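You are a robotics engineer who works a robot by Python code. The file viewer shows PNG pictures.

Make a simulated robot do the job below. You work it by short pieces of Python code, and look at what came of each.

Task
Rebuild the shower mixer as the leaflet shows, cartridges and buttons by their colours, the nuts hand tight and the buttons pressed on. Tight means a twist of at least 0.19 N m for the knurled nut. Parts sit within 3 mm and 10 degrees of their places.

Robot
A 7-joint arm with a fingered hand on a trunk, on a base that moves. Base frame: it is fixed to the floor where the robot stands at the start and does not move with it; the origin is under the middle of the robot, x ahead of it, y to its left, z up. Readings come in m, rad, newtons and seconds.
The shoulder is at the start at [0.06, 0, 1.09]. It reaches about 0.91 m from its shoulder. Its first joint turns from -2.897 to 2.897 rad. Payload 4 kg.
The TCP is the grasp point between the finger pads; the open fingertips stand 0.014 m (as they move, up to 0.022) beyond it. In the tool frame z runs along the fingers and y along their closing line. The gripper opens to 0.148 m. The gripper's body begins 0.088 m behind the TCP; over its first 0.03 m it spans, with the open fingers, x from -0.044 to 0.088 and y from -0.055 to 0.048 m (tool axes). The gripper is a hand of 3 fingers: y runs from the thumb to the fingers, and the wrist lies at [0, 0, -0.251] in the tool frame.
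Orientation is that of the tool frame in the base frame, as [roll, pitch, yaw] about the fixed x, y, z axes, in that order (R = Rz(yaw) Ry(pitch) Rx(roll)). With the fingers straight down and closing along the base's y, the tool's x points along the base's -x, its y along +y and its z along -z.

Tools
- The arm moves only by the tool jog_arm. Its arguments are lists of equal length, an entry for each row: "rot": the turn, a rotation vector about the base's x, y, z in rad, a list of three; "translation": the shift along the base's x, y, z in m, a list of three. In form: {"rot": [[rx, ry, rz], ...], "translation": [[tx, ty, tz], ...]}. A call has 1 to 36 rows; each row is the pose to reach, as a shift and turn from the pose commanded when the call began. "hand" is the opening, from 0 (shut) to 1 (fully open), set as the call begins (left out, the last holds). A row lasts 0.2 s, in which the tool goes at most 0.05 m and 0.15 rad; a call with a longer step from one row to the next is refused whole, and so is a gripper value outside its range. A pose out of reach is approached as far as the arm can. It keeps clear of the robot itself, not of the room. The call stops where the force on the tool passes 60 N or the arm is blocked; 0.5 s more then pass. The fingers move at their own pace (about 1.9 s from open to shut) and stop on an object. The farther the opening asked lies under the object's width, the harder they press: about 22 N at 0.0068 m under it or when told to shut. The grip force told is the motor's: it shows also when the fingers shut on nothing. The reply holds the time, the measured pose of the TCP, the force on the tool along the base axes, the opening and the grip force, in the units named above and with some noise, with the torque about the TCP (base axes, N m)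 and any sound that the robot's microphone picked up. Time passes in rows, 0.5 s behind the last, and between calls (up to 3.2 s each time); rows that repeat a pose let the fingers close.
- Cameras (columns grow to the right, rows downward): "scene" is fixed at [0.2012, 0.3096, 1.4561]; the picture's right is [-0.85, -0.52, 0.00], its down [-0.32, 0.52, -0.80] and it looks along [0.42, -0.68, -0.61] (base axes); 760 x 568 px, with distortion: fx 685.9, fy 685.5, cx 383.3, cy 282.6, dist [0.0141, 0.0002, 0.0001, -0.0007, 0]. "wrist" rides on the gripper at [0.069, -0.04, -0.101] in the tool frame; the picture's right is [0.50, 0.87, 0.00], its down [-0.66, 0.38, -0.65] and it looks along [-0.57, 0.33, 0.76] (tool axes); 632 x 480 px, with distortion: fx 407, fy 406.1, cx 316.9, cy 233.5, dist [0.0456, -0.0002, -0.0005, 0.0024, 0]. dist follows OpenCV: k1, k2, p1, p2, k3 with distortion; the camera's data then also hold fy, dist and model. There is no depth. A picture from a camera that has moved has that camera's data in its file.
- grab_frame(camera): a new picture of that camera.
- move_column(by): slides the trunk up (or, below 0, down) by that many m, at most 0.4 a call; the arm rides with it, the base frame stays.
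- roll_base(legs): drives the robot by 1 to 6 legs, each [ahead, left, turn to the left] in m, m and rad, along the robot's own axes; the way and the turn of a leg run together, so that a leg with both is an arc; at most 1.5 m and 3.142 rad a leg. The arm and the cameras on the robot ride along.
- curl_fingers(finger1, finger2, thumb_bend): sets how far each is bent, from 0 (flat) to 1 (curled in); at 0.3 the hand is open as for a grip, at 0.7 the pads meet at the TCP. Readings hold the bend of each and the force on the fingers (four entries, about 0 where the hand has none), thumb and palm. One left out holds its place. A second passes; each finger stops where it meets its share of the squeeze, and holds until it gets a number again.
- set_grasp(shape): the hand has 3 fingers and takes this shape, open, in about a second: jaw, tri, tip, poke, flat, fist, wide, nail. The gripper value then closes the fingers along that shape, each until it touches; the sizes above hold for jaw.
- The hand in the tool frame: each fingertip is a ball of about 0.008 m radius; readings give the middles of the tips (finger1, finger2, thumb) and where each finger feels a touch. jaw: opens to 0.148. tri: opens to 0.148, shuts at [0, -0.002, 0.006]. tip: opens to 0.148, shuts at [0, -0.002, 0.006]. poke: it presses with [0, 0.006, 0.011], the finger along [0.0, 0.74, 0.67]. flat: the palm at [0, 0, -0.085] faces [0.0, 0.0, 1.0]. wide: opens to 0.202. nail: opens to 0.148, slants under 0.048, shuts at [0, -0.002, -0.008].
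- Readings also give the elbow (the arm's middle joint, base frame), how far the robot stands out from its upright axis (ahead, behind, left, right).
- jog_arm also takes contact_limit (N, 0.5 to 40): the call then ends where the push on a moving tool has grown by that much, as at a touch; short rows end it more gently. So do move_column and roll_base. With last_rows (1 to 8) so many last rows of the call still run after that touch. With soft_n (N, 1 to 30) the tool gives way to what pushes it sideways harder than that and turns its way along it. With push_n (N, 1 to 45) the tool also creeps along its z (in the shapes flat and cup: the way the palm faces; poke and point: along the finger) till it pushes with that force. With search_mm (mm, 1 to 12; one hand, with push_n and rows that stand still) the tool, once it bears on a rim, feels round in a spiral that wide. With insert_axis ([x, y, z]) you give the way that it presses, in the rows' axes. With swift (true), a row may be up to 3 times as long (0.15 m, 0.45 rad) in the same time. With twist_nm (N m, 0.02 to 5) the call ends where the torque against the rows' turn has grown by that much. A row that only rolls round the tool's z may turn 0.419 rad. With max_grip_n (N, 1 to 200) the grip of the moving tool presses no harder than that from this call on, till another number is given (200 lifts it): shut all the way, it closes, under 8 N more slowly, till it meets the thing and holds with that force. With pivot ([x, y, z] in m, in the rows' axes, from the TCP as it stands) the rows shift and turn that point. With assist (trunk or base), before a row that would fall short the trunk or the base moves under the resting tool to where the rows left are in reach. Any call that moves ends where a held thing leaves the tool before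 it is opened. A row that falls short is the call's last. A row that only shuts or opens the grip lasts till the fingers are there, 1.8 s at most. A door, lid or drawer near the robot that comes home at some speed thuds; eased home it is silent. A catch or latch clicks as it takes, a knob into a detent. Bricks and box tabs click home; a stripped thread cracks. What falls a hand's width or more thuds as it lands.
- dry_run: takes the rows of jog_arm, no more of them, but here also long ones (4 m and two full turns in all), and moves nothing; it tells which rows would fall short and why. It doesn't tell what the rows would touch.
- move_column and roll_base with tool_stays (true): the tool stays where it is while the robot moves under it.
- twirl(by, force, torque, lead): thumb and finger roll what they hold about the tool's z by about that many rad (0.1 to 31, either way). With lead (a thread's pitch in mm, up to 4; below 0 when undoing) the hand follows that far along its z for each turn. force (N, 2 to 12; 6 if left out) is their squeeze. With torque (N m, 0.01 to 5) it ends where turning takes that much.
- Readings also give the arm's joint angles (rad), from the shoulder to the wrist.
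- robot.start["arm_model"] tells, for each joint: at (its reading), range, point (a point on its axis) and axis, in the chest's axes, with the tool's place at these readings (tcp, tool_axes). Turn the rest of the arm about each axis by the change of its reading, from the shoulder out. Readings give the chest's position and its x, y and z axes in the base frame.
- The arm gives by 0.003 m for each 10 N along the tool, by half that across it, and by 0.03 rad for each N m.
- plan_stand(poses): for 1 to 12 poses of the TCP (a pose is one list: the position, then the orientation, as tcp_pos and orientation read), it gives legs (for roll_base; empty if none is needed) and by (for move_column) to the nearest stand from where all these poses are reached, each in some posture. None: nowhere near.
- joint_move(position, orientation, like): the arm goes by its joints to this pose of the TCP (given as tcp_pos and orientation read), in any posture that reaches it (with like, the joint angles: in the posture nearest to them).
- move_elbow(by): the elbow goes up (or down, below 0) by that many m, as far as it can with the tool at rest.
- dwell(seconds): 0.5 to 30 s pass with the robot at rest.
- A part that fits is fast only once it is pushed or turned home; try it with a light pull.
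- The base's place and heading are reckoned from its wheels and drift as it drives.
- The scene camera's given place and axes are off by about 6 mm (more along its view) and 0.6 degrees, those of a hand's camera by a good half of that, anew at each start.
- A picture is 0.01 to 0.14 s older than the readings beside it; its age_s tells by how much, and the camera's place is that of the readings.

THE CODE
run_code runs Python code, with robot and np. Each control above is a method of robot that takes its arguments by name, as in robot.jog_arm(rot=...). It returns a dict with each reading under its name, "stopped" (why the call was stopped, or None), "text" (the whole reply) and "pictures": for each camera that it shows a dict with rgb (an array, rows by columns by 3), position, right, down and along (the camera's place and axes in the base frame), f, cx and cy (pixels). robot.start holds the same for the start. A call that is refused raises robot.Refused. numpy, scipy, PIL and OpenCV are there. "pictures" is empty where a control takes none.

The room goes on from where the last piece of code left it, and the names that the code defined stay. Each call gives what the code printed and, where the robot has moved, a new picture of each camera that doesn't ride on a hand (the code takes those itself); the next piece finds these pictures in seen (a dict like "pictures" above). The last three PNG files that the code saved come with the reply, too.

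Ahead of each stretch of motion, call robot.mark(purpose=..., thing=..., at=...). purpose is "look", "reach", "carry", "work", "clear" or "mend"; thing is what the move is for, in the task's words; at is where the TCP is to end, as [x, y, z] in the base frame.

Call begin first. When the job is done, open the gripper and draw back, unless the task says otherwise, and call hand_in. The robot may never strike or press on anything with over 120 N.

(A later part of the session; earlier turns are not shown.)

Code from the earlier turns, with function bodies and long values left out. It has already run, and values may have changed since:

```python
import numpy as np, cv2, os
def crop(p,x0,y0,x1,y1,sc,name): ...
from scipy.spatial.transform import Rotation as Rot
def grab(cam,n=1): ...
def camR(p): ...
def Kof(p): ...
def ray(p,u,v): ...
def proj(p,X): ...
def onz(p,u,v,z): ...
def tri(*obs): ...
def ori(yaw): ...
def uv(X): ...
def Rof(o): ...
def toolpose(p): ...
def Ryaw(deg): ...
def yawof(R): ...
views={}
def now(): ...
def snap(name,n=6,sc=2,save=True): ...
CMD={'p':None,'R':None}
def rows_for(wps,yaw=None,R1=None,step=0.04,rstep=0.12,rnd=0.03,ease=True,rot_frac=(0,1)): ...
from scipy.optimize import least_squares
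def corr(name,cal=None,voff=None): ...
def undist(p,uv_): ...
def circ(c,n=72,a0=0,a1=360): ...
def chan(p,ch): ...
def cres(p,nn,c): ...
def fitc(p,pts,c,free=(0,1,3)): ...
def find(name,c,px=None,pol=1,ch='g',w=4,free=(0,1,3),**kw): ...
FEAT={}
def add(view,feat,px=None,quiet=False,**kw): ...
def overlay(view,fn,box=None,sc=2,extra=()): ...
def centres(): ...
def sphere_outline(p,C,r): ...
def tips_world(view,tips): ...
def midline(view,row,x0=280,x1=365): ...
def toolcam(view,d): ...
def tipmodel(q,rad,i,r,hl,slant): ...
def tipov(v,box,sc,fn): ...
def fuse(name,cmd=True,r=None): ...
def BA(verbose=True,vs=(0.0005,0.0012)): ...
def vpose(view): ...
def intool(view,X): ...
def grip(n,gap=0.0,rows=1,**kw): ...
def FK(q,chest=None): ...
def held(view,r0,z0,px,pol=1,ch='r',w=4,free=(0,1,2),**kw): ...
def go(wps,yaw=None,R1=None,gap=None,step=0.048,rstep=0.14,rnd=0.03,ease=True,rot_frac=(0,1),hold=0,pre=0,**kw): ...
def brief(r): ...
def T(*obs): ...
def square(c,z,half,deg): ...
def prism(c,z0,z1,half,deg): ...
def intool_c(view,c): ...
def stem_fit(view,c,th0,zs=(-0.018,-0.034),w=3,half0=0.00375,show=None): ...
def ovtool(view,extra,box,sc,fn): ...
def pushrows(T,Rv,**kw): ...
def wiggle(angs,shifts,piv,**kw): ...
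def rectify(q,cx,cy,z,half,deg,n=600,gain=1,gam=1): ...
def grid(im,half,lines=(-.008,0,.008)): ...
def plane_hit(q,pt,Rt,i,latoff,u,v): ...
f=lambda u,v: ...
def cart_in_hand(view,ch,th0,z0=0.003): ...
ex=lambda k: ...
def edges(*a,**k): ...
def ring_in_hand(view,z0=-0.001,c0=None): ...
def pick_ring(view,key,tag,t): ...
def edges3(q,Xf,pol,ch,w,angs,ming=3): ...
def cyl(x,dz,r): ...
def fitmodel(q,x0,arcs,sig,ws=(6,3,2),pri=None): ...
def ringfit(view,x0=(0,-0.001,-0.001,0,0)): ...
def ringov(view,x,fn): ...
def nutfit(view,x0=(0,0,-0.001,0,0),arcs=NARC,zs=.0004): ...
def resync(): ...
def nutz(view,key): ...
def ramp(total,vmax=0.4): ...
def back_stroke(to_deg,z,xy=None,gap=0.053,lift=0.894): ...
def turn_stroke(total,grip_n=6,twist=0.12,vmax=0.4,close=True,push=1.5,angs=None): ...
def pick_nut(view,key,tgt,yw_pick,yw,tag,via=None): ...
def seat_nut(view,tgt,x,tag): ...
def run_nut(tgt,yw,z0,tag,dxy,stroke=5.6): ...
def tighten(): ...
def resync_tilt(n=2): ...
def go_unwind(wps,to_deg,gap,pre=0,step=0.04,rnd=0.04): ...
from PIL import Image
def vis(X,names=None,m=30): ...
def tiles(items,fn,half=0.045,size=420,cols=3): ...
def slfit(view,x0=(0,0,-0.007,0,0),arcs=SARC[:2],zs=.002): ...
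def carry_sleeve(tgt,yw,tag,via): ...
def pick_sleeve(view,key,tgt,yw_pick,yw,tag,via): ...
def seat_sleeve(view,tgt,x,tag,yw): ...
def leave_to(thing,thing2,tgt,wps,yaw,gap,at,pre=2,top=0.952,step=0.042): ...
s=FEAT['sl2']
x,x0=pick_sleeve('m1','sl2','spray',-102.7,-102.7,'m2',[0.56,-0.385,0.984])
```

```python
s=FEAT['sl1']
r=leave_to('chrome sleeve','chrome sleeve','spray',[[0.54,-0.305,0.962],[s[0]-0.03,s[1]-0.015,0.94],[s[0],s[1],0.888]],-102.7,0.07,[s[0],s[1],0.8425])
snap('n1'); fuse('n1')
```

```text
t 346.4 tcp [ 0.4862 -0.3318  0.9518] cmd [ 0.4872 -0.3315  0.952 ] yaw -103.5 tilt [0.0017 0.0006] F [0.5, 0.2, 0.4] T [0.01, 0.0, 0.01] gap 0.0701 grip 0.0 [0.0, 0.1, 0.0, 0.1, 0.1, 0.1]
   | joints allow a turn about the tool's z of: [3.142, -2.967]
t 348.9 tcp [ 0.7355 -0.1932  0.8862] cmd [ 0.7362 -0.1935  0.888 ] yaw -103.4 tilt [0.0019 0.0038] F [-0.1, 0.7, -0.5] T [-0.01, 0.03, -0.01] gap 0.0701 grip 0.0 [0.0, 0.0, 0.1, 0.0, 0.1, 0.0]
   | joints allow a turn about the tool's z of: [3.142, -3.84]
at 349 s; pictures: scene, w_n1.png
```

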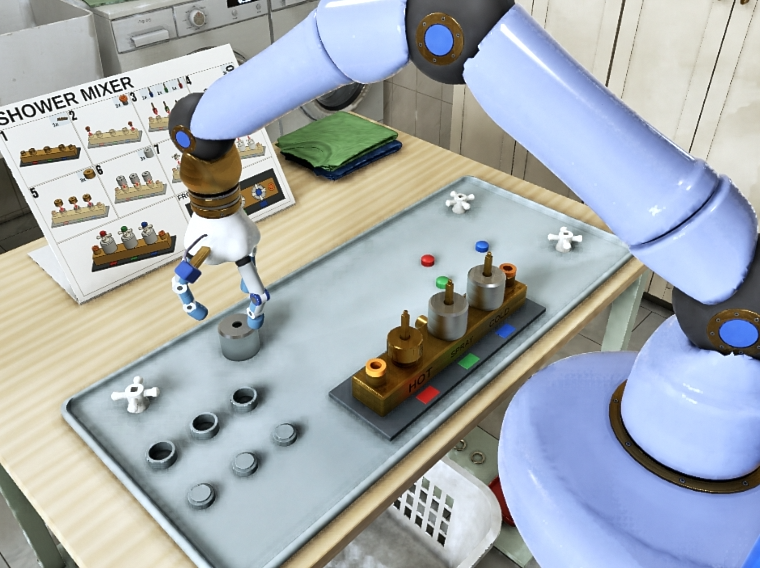

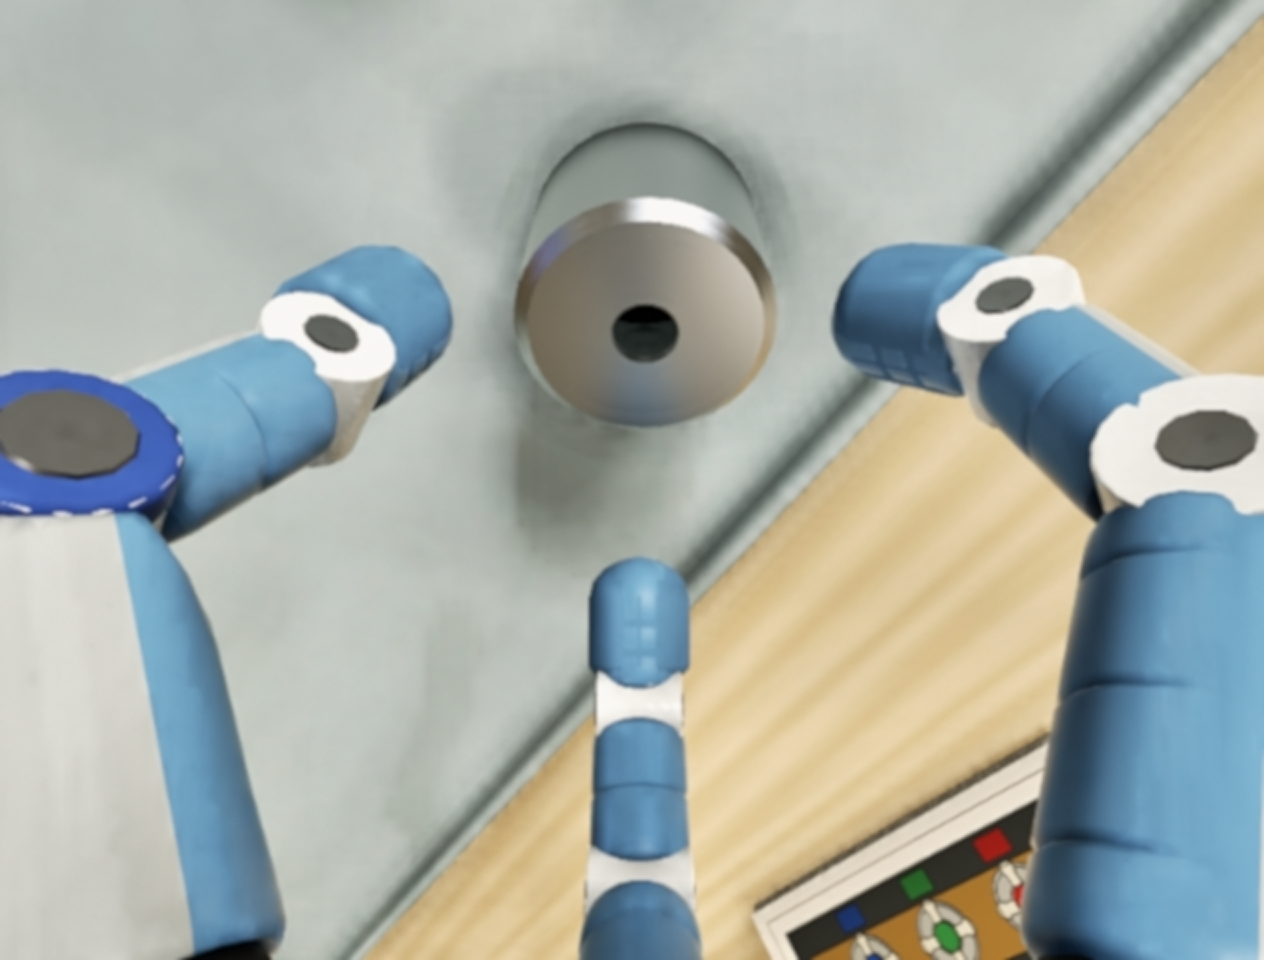

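```python
x,x0=pick_sleeve('n1','sl1','hot',-102.7,-102.7,'n2',[0.595,-0.228,0.984])
ovtool('n2b',[cyl(x[0],dz,r_)(np.arange(0,360,6.)) for dz,r_ in [(0,.0235),(0,.0066),(0.044,.0267)]],(200,40,440,330),4,'o.png')
```

```text
[ 0.7364 -0.1929  0.8495  0.0236] 0.15543101329945158
t 350.1 tcp [ 0.735  -0.1942  0.8411] cmd [ 0.7369 -0.1934  0.8425] yaw -103.4 tilt [0.0016 0.005 ] F [-0.4, -0.2, -0.1] T [-0.01, -0.07, -0.01] gap 0.0701 grip 0.0 [0.1, 0.0, 0.1, 0.0, 0.1, 0.0]
   | joints allow a turn about the tool's z of: [3.142, -3.84]
t 351.8 tcp [ 0.735  -0.1942  0.8411] cmd [ 0.7369 -0.1934  0.8425] yaw -103.4 tilt [0.0017 0.0049] F [0.8, 0.1, -0.2] T [0.02, 0.03, 0.01] gap 0.0497 grip 12.0 [9.6, 9.6, 0.0, 0.0, 10.2, 0.1]
   | mean force: [-0.2, -0.13, 0.31]
   | touch: [[0.023, 0.012, 0.0055], [-0.0221, 0.0124, 0.006], [0.0002, -0.0263, 0.0061]]
   | joints allow a turn about the tool's z of: [3.142, -3.84]
[[0.0271, 0.0166, 0.0046], [-0.0272, 0.0155, 0.0047], [0.0006, -0.0318, 0.0055]]
(array([-0.0005, -0.0004, -0.0074,  0.0001,  0.002 ]), [24, 50], 0.25)
t 354.3 tcp [ 0.5061 -0.2473  0.981 ] cmd [ 0.5067 -0.2485  0.982 ] yaw -103.4 tilt [ 0.0007 -0.0003] F [-0.2, 0.0, -0.3] T [0.05, -0.01, 0.0] gap 0.0497 grip 11.5 [9.6, 9.4, 0.0, 0.0, 9.9, 0.1]
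   | touch: [[0.0234, 0.0116, 0.0045], [-0.0224, 0.0132, 0.0046], [-0.0005, -0.0257, 0.0053]]
   | joints allow a turn about the tool's z of: [2.793, -3.316]
(array([-0.0004, -0.0007, -0.0078,  0.0009,  0.0037]), [28, 37], 0.36)
at 354 s; pictures: scene, w_n2b.png, o.png
```

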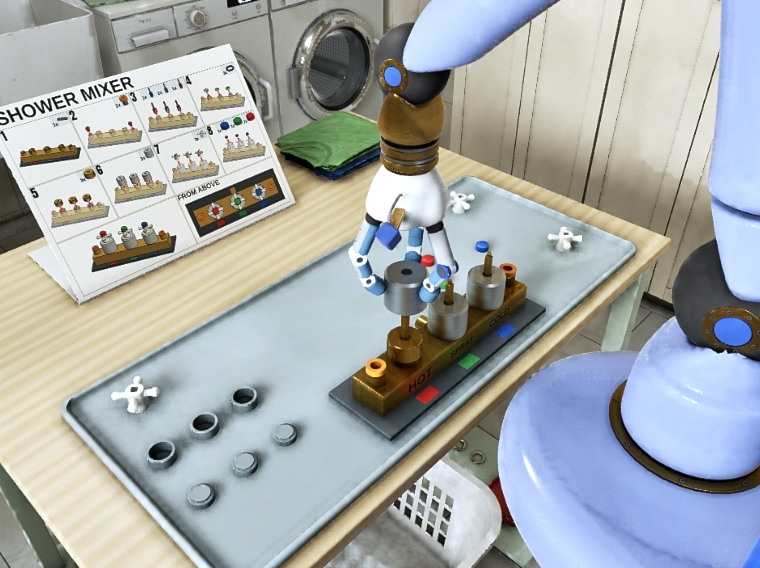

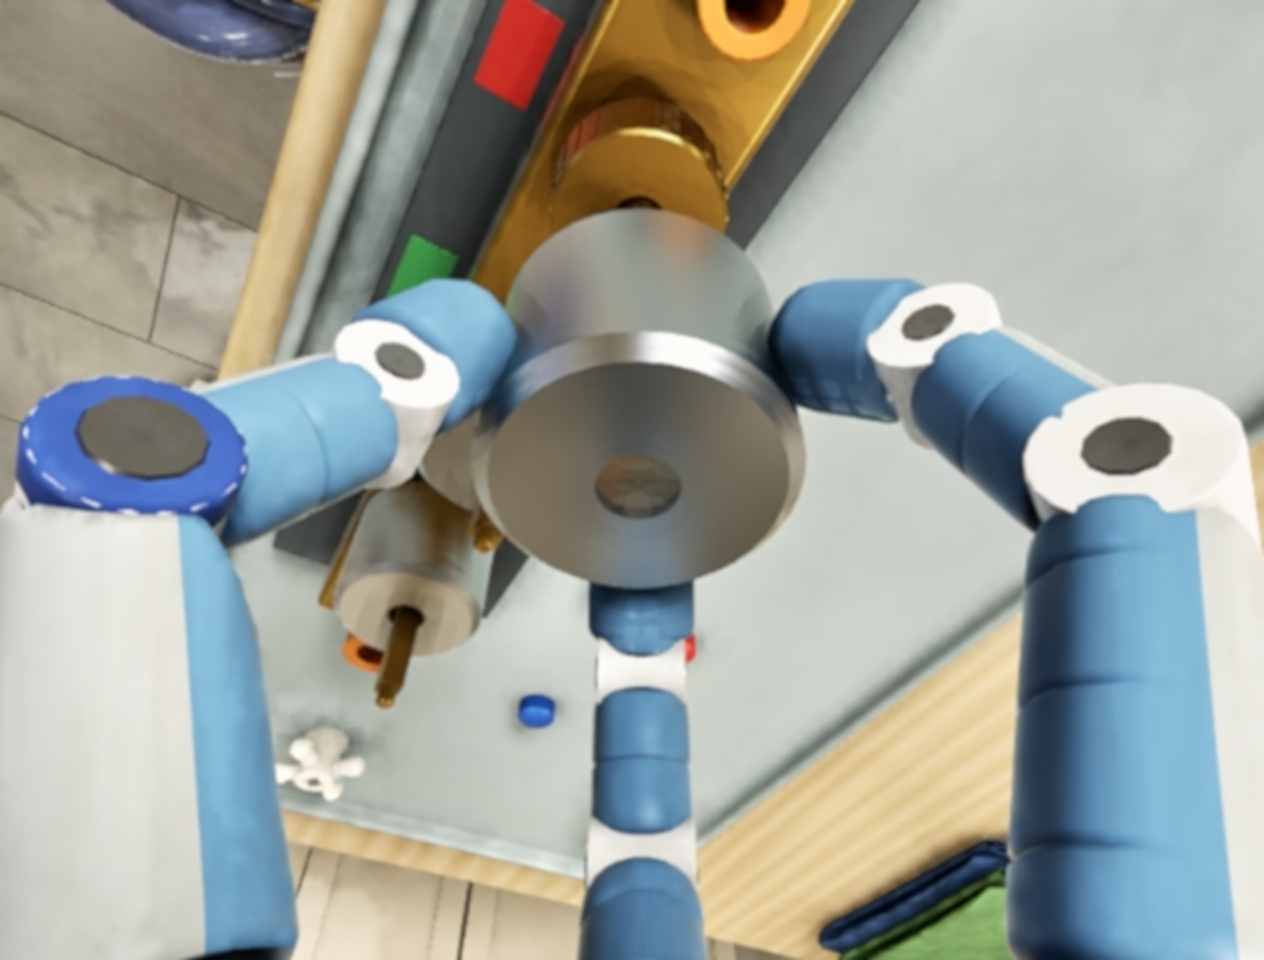

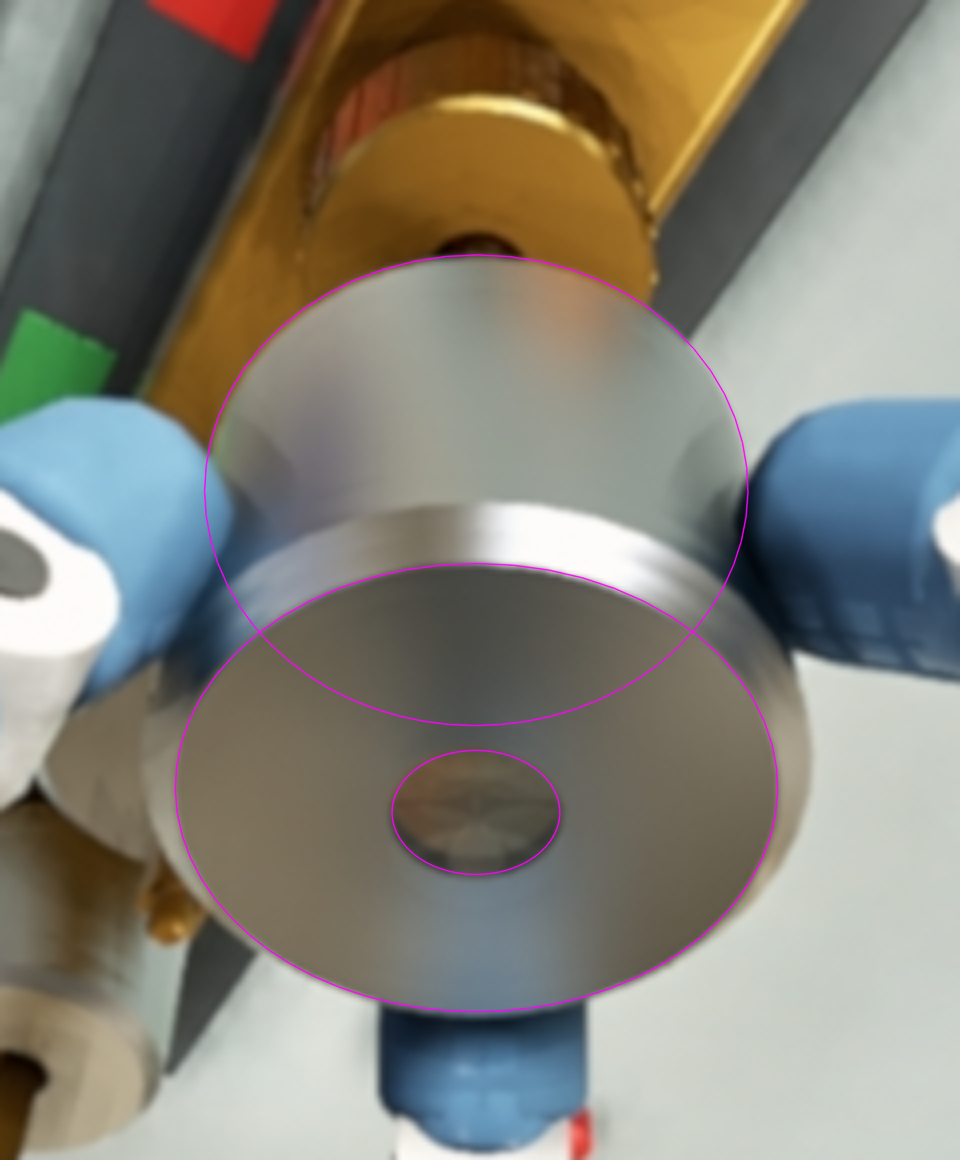

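```python
z=seat_sleeve('n2b','hot',x,'n3',-102.7)
```

```text
corr [-0.0009  0.0009  0.1002] [-0.0002  0.0005  0.1002]
t 355.3 tcp [ 0.5066 -0.2493  0.9323] cmd [ 0.5073 -0.2492  0.934 ] yaw -103.4 tilt [0.0022 0.0033] F [0.2, -0.2, 0.5] T [-0.01, 0.02, 0.0] gap 0.0498 grip 11.8 [9.0, 9.8, 0.0, 0.1, 10.4, 0.0]
   | touch: [[0.0225, 0.0117, 0.0047], [-0.023, 0.0117, 0.0054], [-0.0003, -0.0276, 0.0051]]
   | joints allow a turn about the tool's z of: [2.967, -4.363]
t 358.2 tcp [ 0.507  -0.2504  0.8871] cmd [ 0.5073 -0.2492  0.8871] yaw -103.4 tilt [0.0012 0.0025] F [1.0, -0.1, 2.0] T [0.01, 0.05, -0.02] gap 0.047 grip 11.7 [8.8, 8.9, 0.0, 0.0, 10.1, 0.1]
   | touch: [[0.024, 0.0116, 0.0039], [-0.0214, 0.0116, 0.0045], [0.0001, -0.0268, 0.005]]
   | joints allow a turn about the tool's z of: [3.84, -4.189]
   | stopped in row 11: the force on the tool changed by as much as was asked; the commanded pose now lies on the row's line, as far along as the tool got
(array([-0.0001, -0.0014, -0.0082,  0.0002,  0.0027]), [28, 50], 0.2) top [ 0.5055 -0.2502  0.8953]
at 358 s; pictures: scene, w_n3.png
```

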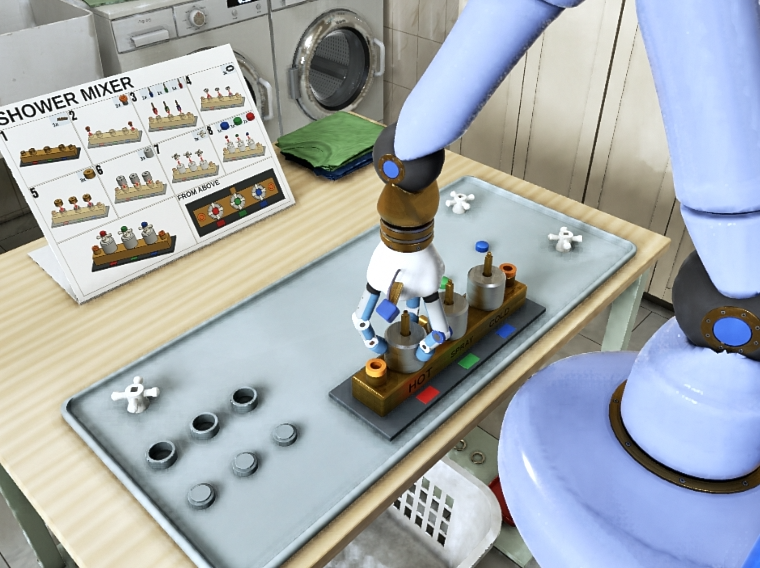

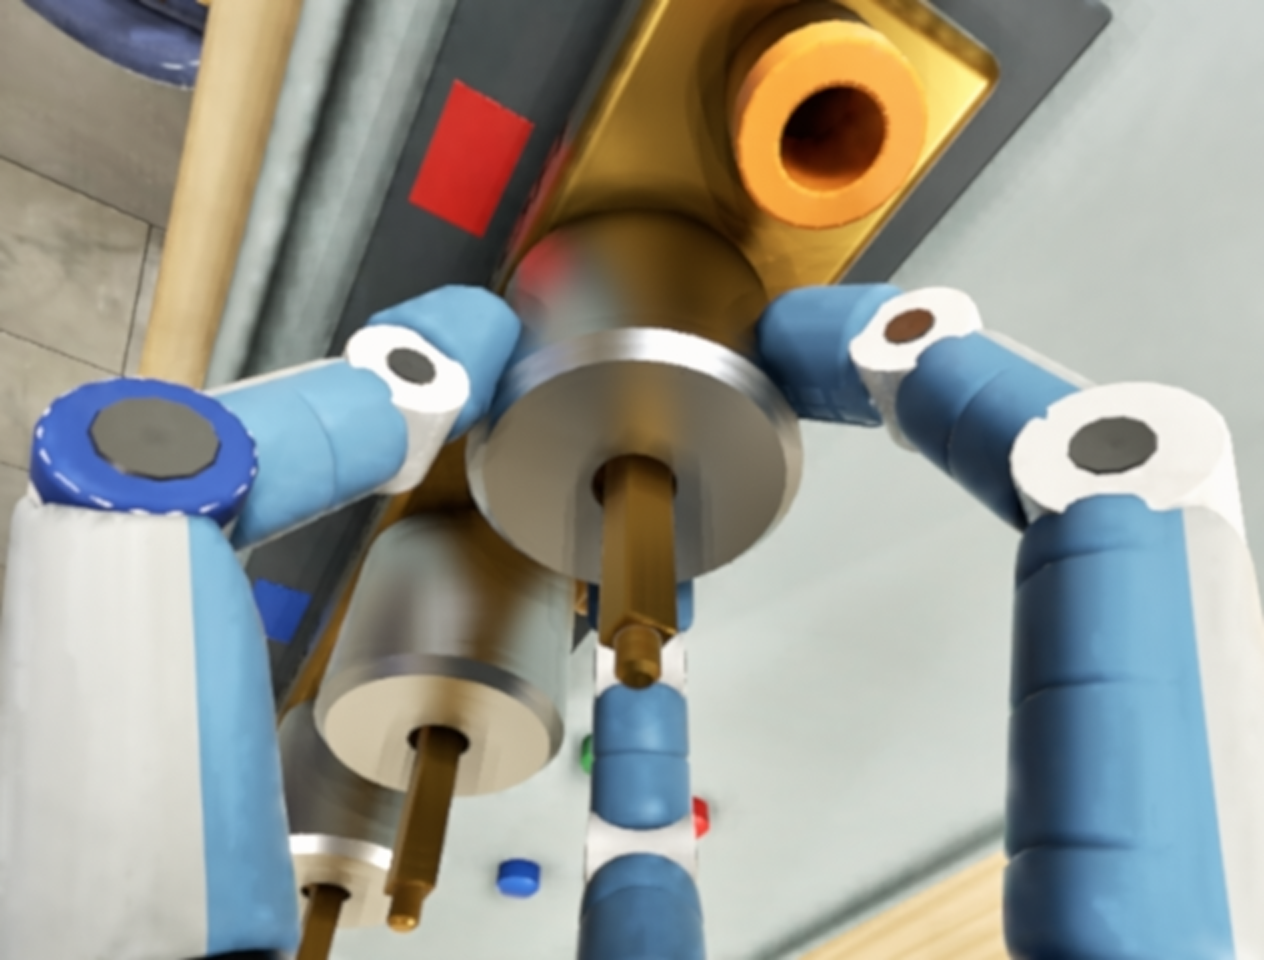

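```python
for k,X in dict(h2=(0.635,-0.684,0.825),h3=(0.431,-0.663,0.825)).items(): print(k,vis(X,m=15)[:10])
crop(views['l1'],0,0,150,150,7,'a.png')
crop(views['l1'],420,170,530,280,9,'b.png')
crop(views['e1'],70,80,200,210,8,'c.png')
```

```text
h2 [(0.202, 'l2a', [511.0, 292.0]), (0.232, 'l1', [480.0, 227.0]), (0.265, 'f2', [59.0, 459.0]), (0.265, 'f3', [60.0, 462.0]), (0.276, 'f4', [87.0, 400.0]), (0.289, 'f1', [109.0, 352.0]), (0.296, 'm2a', [127.0, 410.0]), (0.316, 'm1', [153.0, 345.0]), (0.435, 'l3', [410.0, 440.0]), (0.478, 'l2b', [395.0, 349.0])]
h3 [(0.204, 'l1', [56.0, 70.0]), (0.37, 'l3', [188.0, 395.0]), (0.419, 'l2b', [212.0, 302.0]), (0.446, 'm3', [156.0, 436.0]), (0.448, 'W2', [177.0, 88.0]), (0.488, 'm2b', [181.0, 345.0]), (0.489, 'W1', [153.0, 150.0]), (0.563, 'n2b', [158.0, 383.0]), (1.188, 'S', [564.0, 238.0]), (1.188, 'Sx', [564.0, 238.0])]
at 358 s; pictures: a.png, b.png, c.png
```

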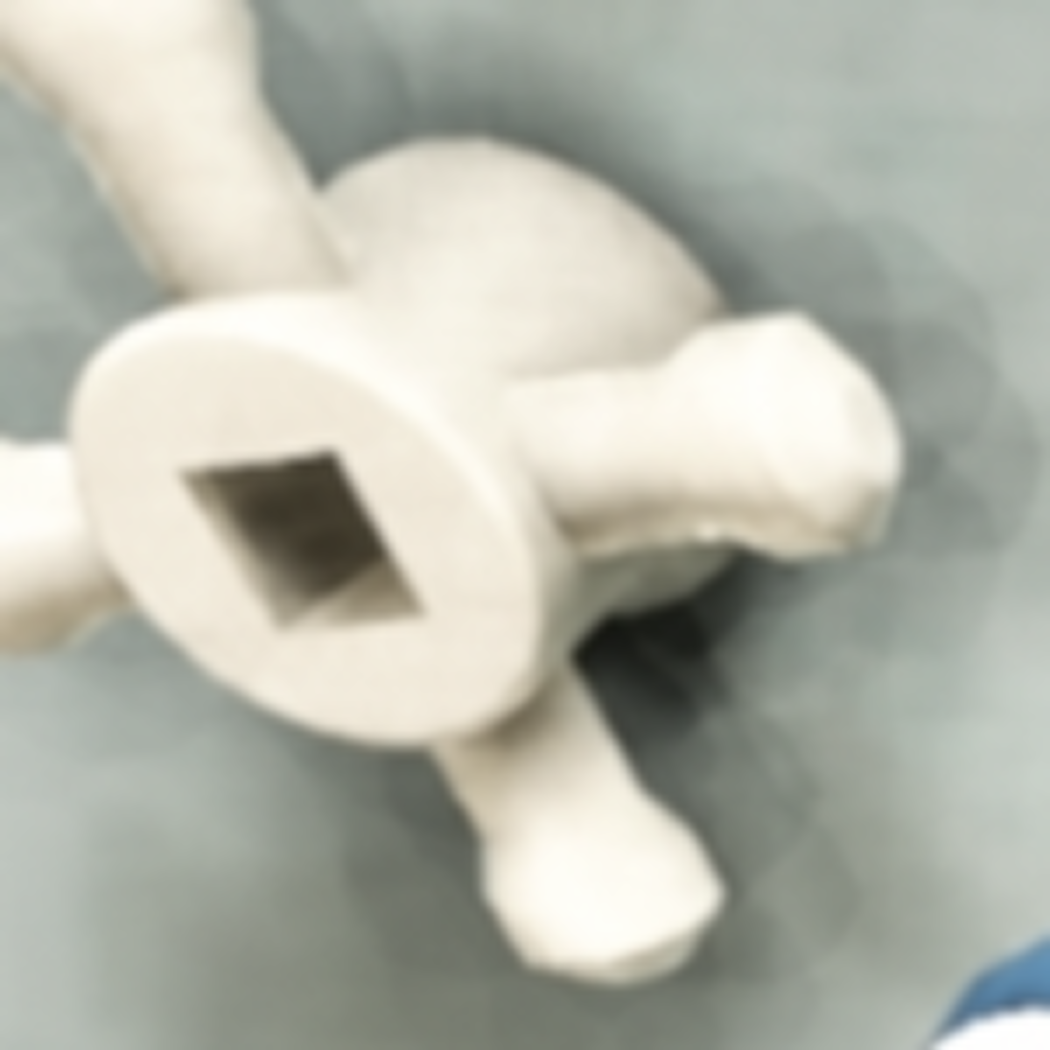

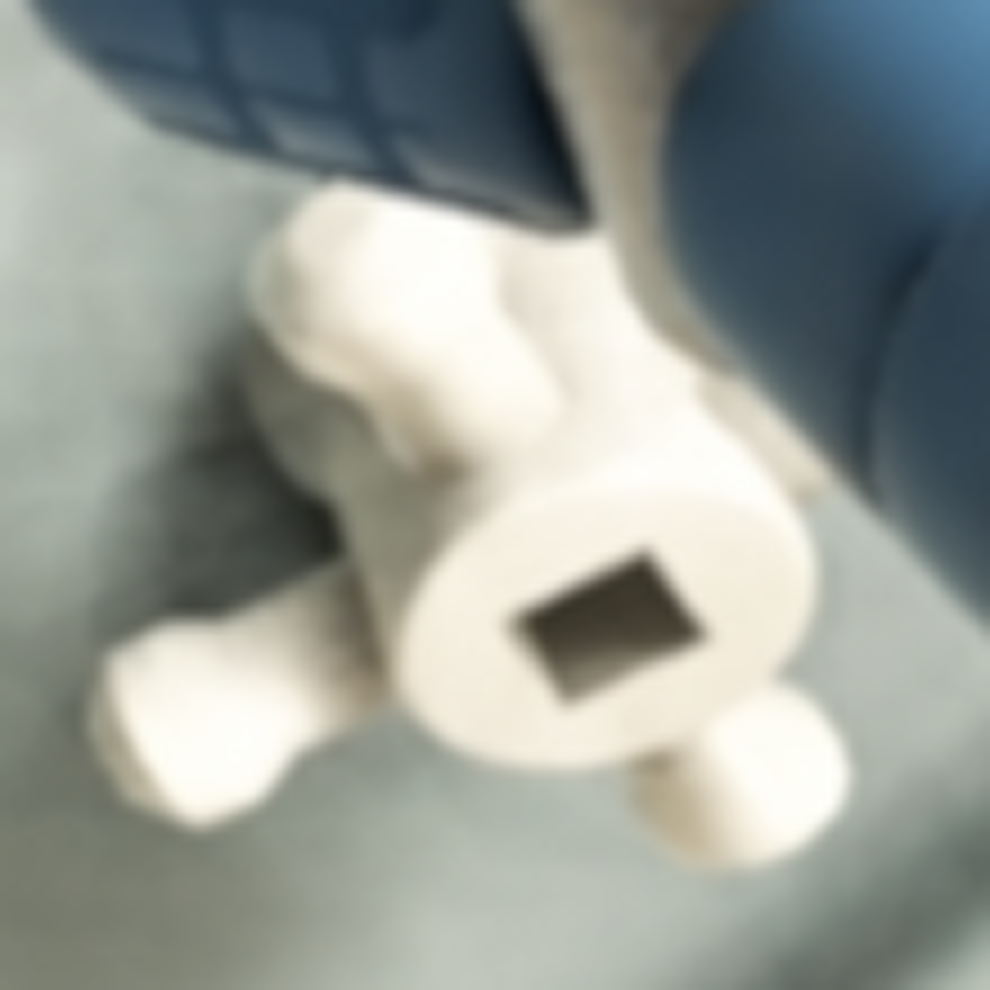

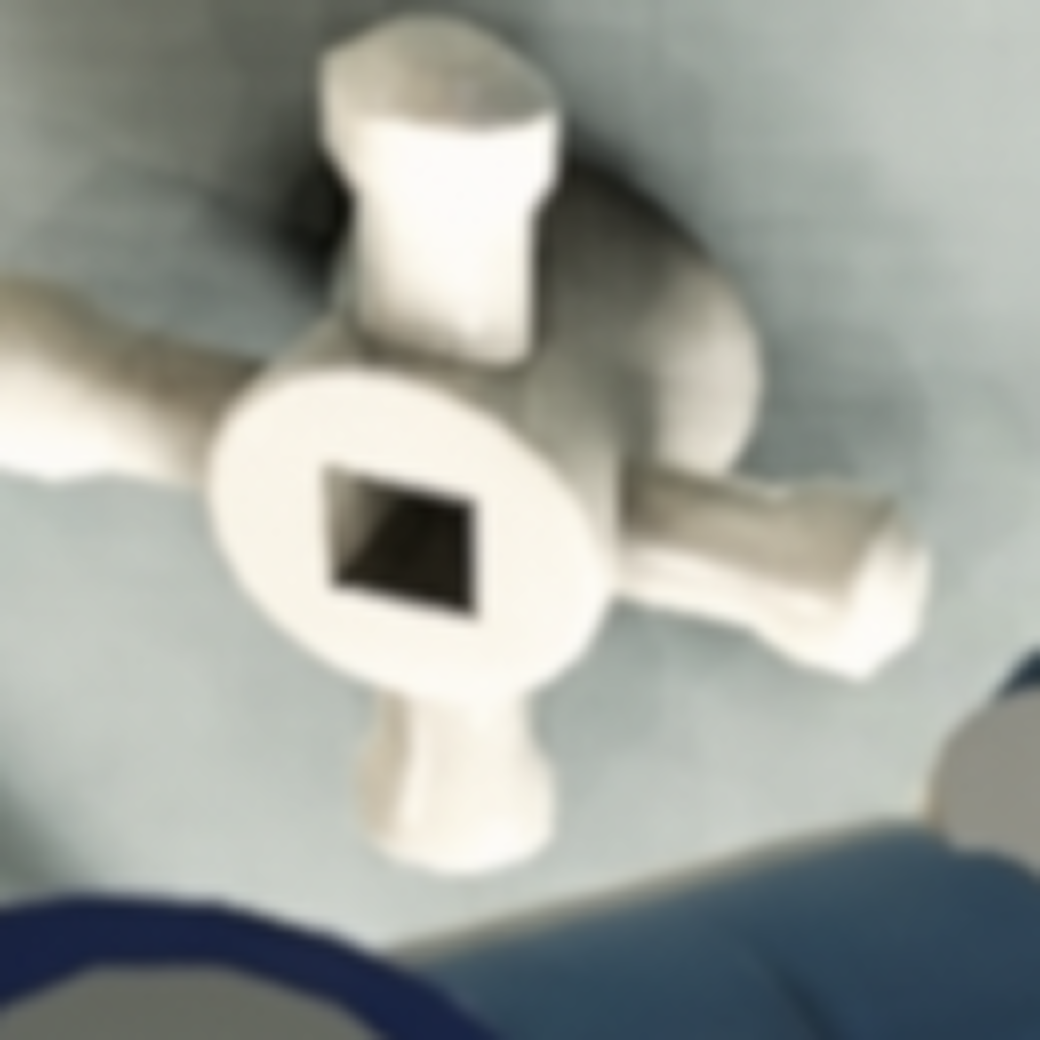

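```python
from scipy.ndimage import map_coordinates
def seg_edges(q,P3,pol,w,chan=1,thr=6):
    """P3: (n,2,3) point and a point a little outward; returns pixel, normal"""
    a=proj(q,P3[:,0]); b=proj(q,P3[:,1]); t=proj(q,P3[:,2])-a; t/=np.linalg.norm(t,axis=1)[:,None]
    n=np.c_[t[:,1],-t[:,0]]; n*=np.sign(((b-a)*n).sum(1))[:,None]
    im=q['rgb'].astype(float); im=im[...,chan] if isinstance(chan,int) else im@np.array(chan,float)
    s=np.arange(-w,w+.01,.25); out=[]
    for i in range(len(a)):
        pp=a[i]+s[:,None]*n[i]; v=map_coordinates(im,[pp[:,1],pp[:,0]],order=3,mode='nearest',prefilter=False)
        g=np.gradient(v)*4*pol; k=g.argmax()
        if 0<k<len(s)-1 and g[k]>thr:
            d=0.5*(g[k-1]-g[k+1])/(g[k-1]-2*g[k]+g[k+1]-1e-9); out.append(np.r_[i,a[i]+(s[k]+d*.25)*n[i],n[i]])
    return np.array(out).reshape(-1,5)
def sqpts(x,y,z,half,deg,m=7,span=.65):
    o=[]
    for k in range(4):
        a=np.radians(deg+90*k); n=np.array([np.cos(a),np.sin(a),0]); t=np.array([-n[1],n[0],0])
        for s in np.linspace(-span,span,m):
            p=np.array([x,y,z])+half*(n+s*t); o.append([p,p+1e-3*n,p+1e-3*t])
    return np.array(o)
def sqfit(qs,x0,free,ws=(3,2,1.5)):
    x=np.array(x0,float); free=list(free)
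    for w in ws:
        E=[seg_edges(q,sqpts(*x),1,w) for q in qs]
        def f(v):
            xx=x.copy(); xx[free]=v; S=sqpts(*xx)[:,0]
            return np.concatenate([((proj(q,S[e[:,0].astype(int)])-e[:,1:3])*e[:,3:]).sum(1) for q,e in zip(qs,E) if len(e)])
        s=least_squares(f,x[free],loss='soft_l1',f_scale=.25,x_scale=np.array([1e-3,1e-3,1e-3,1e-3,5])[free]); x[free]=s.x
    return x,[len(e) for e in E],round(float(s.fun.std()),2)
def corners(view,px,z):
    P_=np.array([onz(corr(view),u,v,z) for u,v in px]); c=P_.mean(0); d=P_-c
    ang=np.degrees(np.angle(np.mean(np.exp(4j*np.arctan2(d[:,1],d[:,0]))))/4)-45
    return [c[0],c[1],z,np.linalg.norm(d,axis=1).mean()/2**.5,ang%90]
f7=lambda P_,x0,y0,sc:[((u+.5)/sc-.5+x0,(v+.5)/sc-.5+y0) for u,v in P_]
H3=corners('l1',f7([(176,471),(335,448),(430,614),(277,634)],0,0,7),0.834)
H2=corners('l1',f7([(503,624),(648,546),(712,635),(567,711)],420,170,9),0.834)
H1=corners('e1',f7([(322,462),(478,498),(480,620),(328,586)],70,80,8),0.834)
print(np.round([H1,H2,H3],4))
for nm,h,vs in [('h1',H1,['e1','c2','d2','d1','d1b']),('h2',H2,['l1','l2a','m1','m2a']),('h3',H3,['l1','l3','l2b'])]:
    for v in vs:
        try: print(nm,v,sqfit([corr(v)],h,(0,1,3,4)))
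        except Exception as e: print(nm,v,'fail')
    print(nm,'all',sqfit([corr(v) for v in vs+['Sy']],h,(0,1,2,3,4)))
```

```text
[[ 0.7792 -0.0443  0.834   0.0044 39.6448]
 [ 0.6362 -0.6845  0.834   0.0043 57.5695]
 [ 0.4305 -0.6627  0.834   0.0044 25.5134]]
h1 e1 (array([ 0.7793, -0.0444,  0.834 ,  0.0042, 39.5024]), [28], 0.14)
h1 c2 (array([ 0.7798, -0.0435,  0.834 ,  0.0041, 39.9227]), [28], 0.22)
h1 d2 (array([ 0.7804, -0.0427,  0.834 ,  0.0041, 37.827 ]), [28], 0.2)
h1 d1 (array([ 0.7796, -0.0432,  0.834 ,  0.004 , 37.862 ]), [28], 0.18)
h1 d1b (array([ 0.7783, -0.0434,  0.834 ,  0.004 , 37.8551]), [28], 0.18)
h1 all (array([ 0.778 , -0.0445,  0.8354,  0.0041, 38.8254]), [28, 28, 28, 28, 28, 28], 0.5)
h2 l1 (array([ 0.6362, -0.6844,  0.834 ,  0.004 , 55.5187]), [28], 0.16)
h2 l2a (array([ 1.0566, -0.6477,  0.834 ,  0.304 , 49.6972]), [7], 0.16)
h2 m1 (array([ 0.6353, -0.686 ,  0.834 ,  0.0042, 55.3788]), [28], 0.09)
h2 m2a fail
h2 all (array([ 0.6353, -0.6838,  0.8352,  0.0041, 55.2206]), [28, 7, 28, 0, 28], 0.4)
h3 l1 (array([ 0.4305, -0.6628,  0.834 ,  0.0043, 25.4568]), [24], 0.22)
h3 l3 (array([ 0.4296, -0.664 ,  0.834 ,  0.0041, 27.5971]), [28], 0.16)
h3 l2b (array([ 0.4311, -0.6641,  0.834 ,  0.0039, 30.4725]), [28], 0.09)
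h3 all (array([ 0.4308, -0.6624,  0.8348,  0.0042, 25.2765]), [25, 26, 28, 28], 0.44)
at 358 s; pictures: none, as the robot has not moved
```

```python
HD={'h1':np.array([0.7785,-0.0447,0.835,0.0042,39.2]),'h2':np.array([0.6355,-0.6838,0.835,0.0042,55.4]),'h3':np.array([0.4308,-0.6622,0.835,0.0042,25.4])}
def hmodel(h,rh=0.0112,dz=0.0075,prof=((0.011,0.0044),(0.0205,0.0044),(0.0245,0.0056),(0.0285,0.0058),(0.030,0.0035)),rb=0.0135,sg=-1):
    x,y,z,half,deg=h; o=[square(h,z,half,deg),circ(np.array([x,y,z,rh]),48),circ(np.array([x,y,z+sg*0.0295,rb]),48)]
    A=np.radians(np.arange(0,360,15.))
    for k in range(4):
        a=np.radians(deg+90*k); n=np.array([np.cos(a),np.sin(a),0]); t=np.array([-n[1],n[0],0])
        for s,r_ in prof[1:]:
            o.append(np.array([x,y,z+sg*dz])+s*n+r_*(np.cos(A)[:,None]*t+np.sin(A)[:,None]*np.array([0,0,1.])))
    return o
for nm,v,box,sc,fn in [('h3','l1',(0,0,150,150),7,'a.png'),('h2','l1',(420,170,530,280),9,'b.png'),('h1','e1',(60,70,210,210),7,'c.png')]:
    h=sqfit([corr(v)],HD[nm],(0,1,4))[0]; print(h); overlay(v,fn,box,sc,hmodel(h))
```

```text
[ 0.431  -0.6623  0.835   0.0042 25.4545]
[ 0.6354 -0.6838  0.835   0.0042 55.9464]
[ 0.7785 -0.0445  0.835   0.0042 39.6419]
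at 358 s; pictures: a.png, b.png, c.png
```

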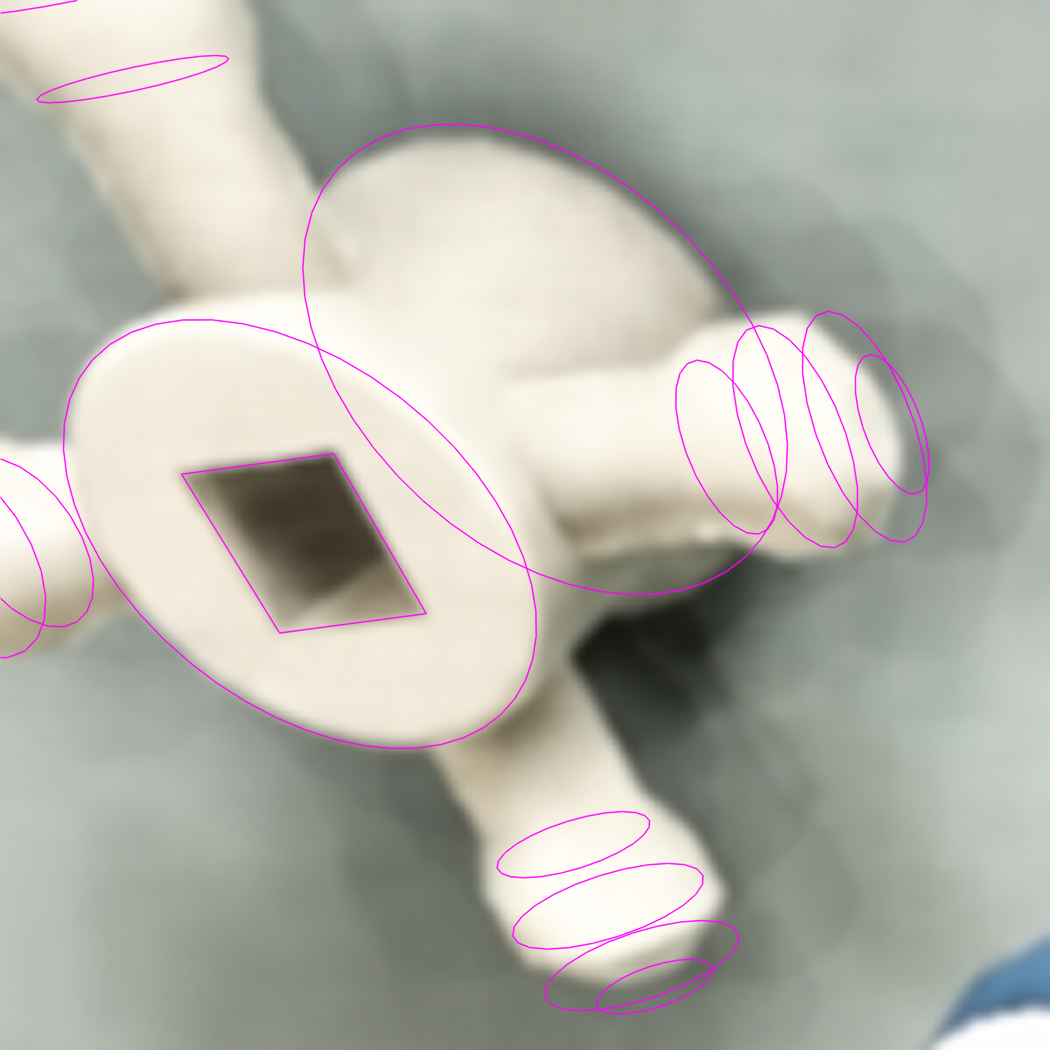

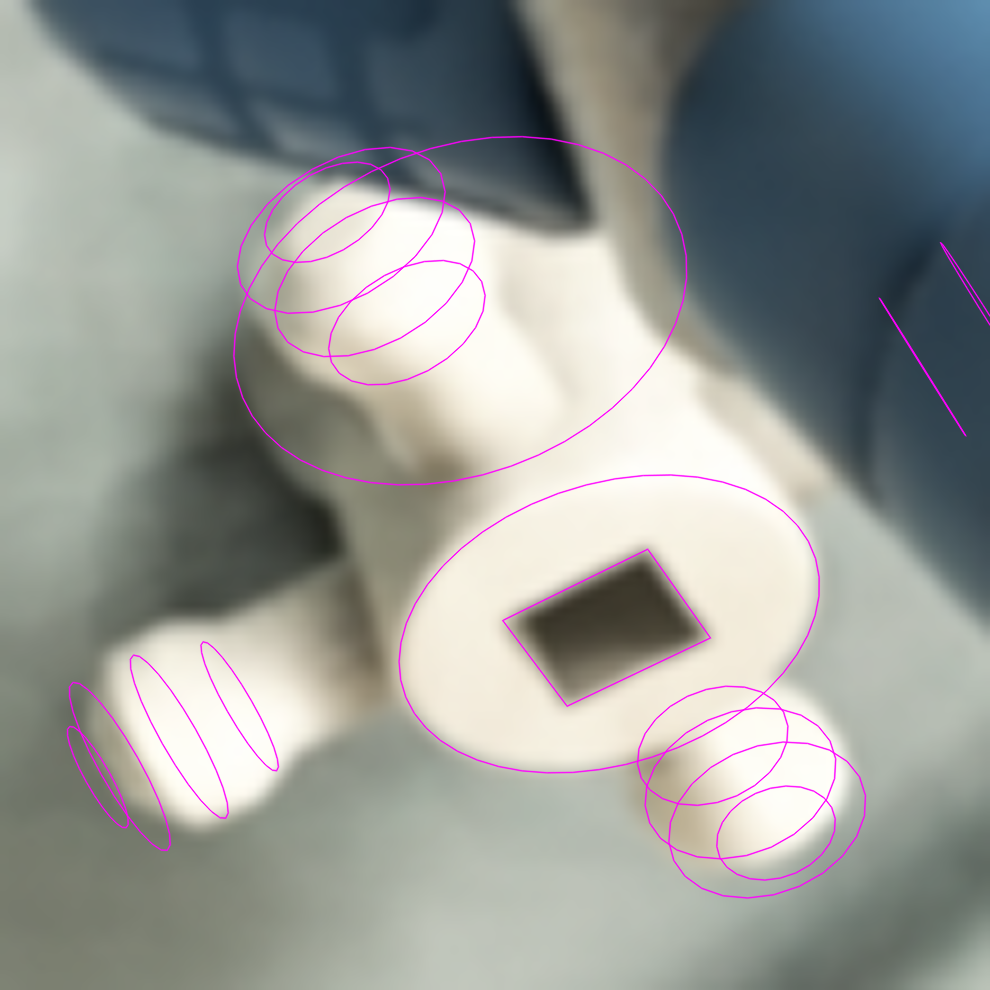

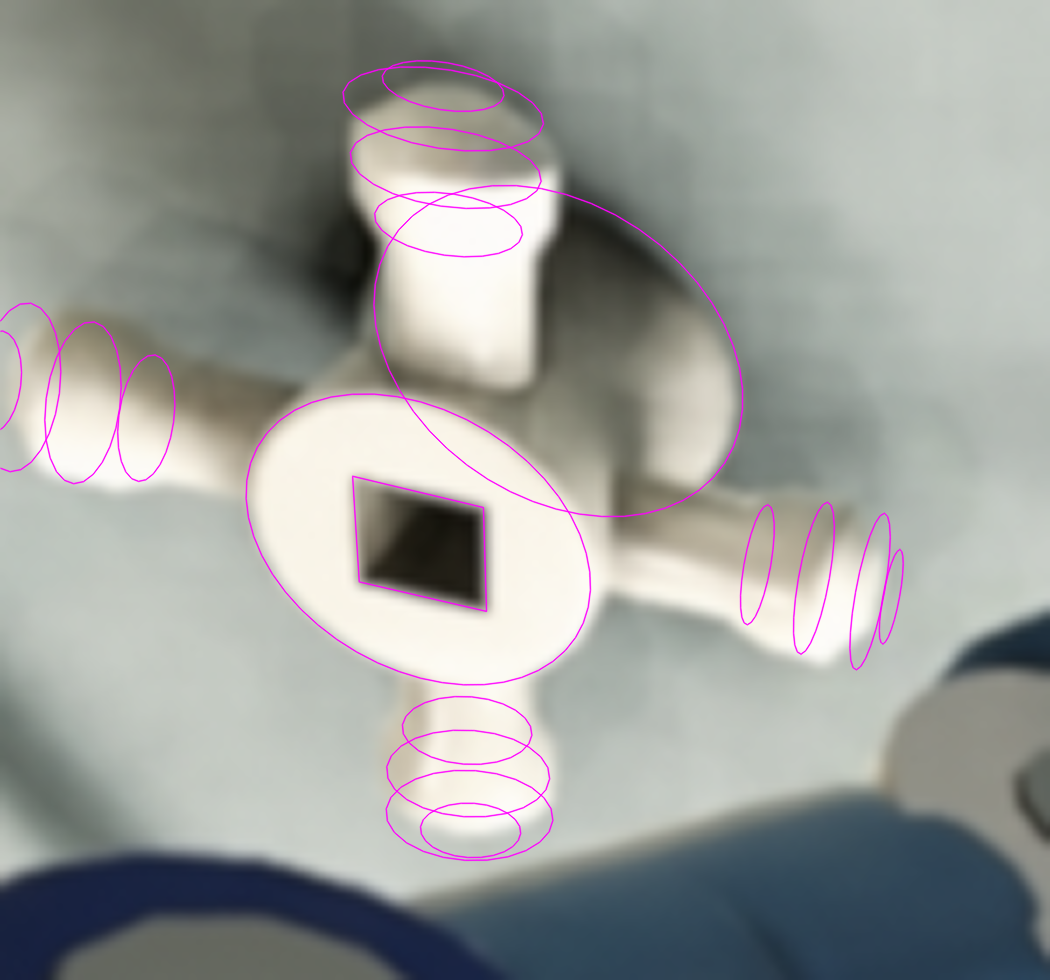

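```python
STEM={}
for key,v,c in [('cold','l3',(0.0009,0.0025,-0.0067)),('spray','m3',(0.0007,0.0002,-0.0072)),('hot','n3',(-0.0001,-0.0014,-0.0082))]:
    c=np.array(c); yv=yawof(vpose(v)[1])
    xs,n,rm=stem_fit(v,c,-0.7,zs=(-0.008,-0.025),half0=0.0038)
    print(key,xs,n,round(rm,2),'yaw',round(yv,2),'world angle',round(yv+180-xs[2],1))
    cc=c[:2]+np.array([0.5,0.866])*xs[0]
    ovtool(v,[square(cc,c[2]-dz,xs[1],xs[2]) for dz in (0,0.015,0.0295)]+[np.r_[cc,c[2]-0.0295,0.003],np.r_[cc,c[2]-0.0375,0.002]],(285,210,365,360),7,'st_%s.png'%key)
ims=[np.array(Image.open('st_%s.png'%k)) for k in ('hot','spray','cold')]
Image.fromarray(np.hstack(ims)).save('st.png')
g=corr('Sy'); print('leaflet foot',onz(g,80,303,0.80),onz(g,295,203,0.80))
def rows_abs(ps,yaws):
    return dict(translation=[(np.array(p)-CMD['p']).tolist() for p in ps],rot=[Rot.from_matrix(Ryaw(y)@CMD['R'].T).as_rotvec().tolist() for y in yaws])
def hpose(h,yaw,off=0.0125):
    a=np.radians(yaw-90); return np.array([h[0]-off*np.cos(a),h[1]-off*np.sin(a)])
for nm,yw in [('h1',-95.6),('h1',-185.6),('h2',-169.4),('h2',-79.4),('h3',-109.6)]:
    p=hpose(HD[nm],yw)
    r=robot.dry_run(**rows_abs([[0.507,-0.249,0.96],[p[0],p[1],0.9],[p[0],p[1],0.833]],[-102.7,yw,yw])); print(nm,yw,p,r['text'][:300])
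```

```text
cold [ 0.0001  0.0037 -0.6395] 42 0.33 yaw -103.44 world angle 77.2
spray [-0.0002  0.0037 -1.6784] 40 0.37 yaw -103.33 world angle 78.3
hot [ 0.0004  0.0038 -3.4305] 42 0.35 yaw -103.36 world angle 80.1
leaflet foot [ 1.0177 -0.1522  0.8   ] [ 0.9143 -0.5602  0.8   ]
h1 -95.6 [ 0.7909 -0.0459] every row is in reach
fingertips at the last pose, as now bent (base frame): [[0.807, -0.023, 0.829], [0.802, -0.072, 0.829], [0.76, -0.043, 0.828]]
h1 -185.6 [ 0.7773 -0.0571] every row is in reach
fingertips at the last pose, as now bent (base frame): [[0.8, -0.074, 0.829], [0.751, -0.069, 0.829], [0.78, -0.028, 0.828]]
h2 -169.4 [ 0.6378 -0.6961] every row is in reach
fingertips at the last pose, as now bent (base frame): [[0.664, -0.706, 0.829], [0.616, -0.714, 0.829], [0.632, -0.667, 0.828]]
h2 -79.4 [ 0.6478 -0.6815] every row is in reach
fingertips at the last pose, as now bent (base frame): [[0.656, -0.655, 0.829], [0.665, -0.703, 0.829], [0.617, -0.687, 0.828]]
h3 -109.6 [ 0.4426 -0.6664] every row is in reach
fingertips at the last pose, as now bent (base frame): [[0.464, -0.648, 0.829], [0.447, -0.694, 0.829], [0.414, -0.656, 0.828]]
at 358 s; pictures: scene, st_spray.png, st_hot.png, st.png
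```

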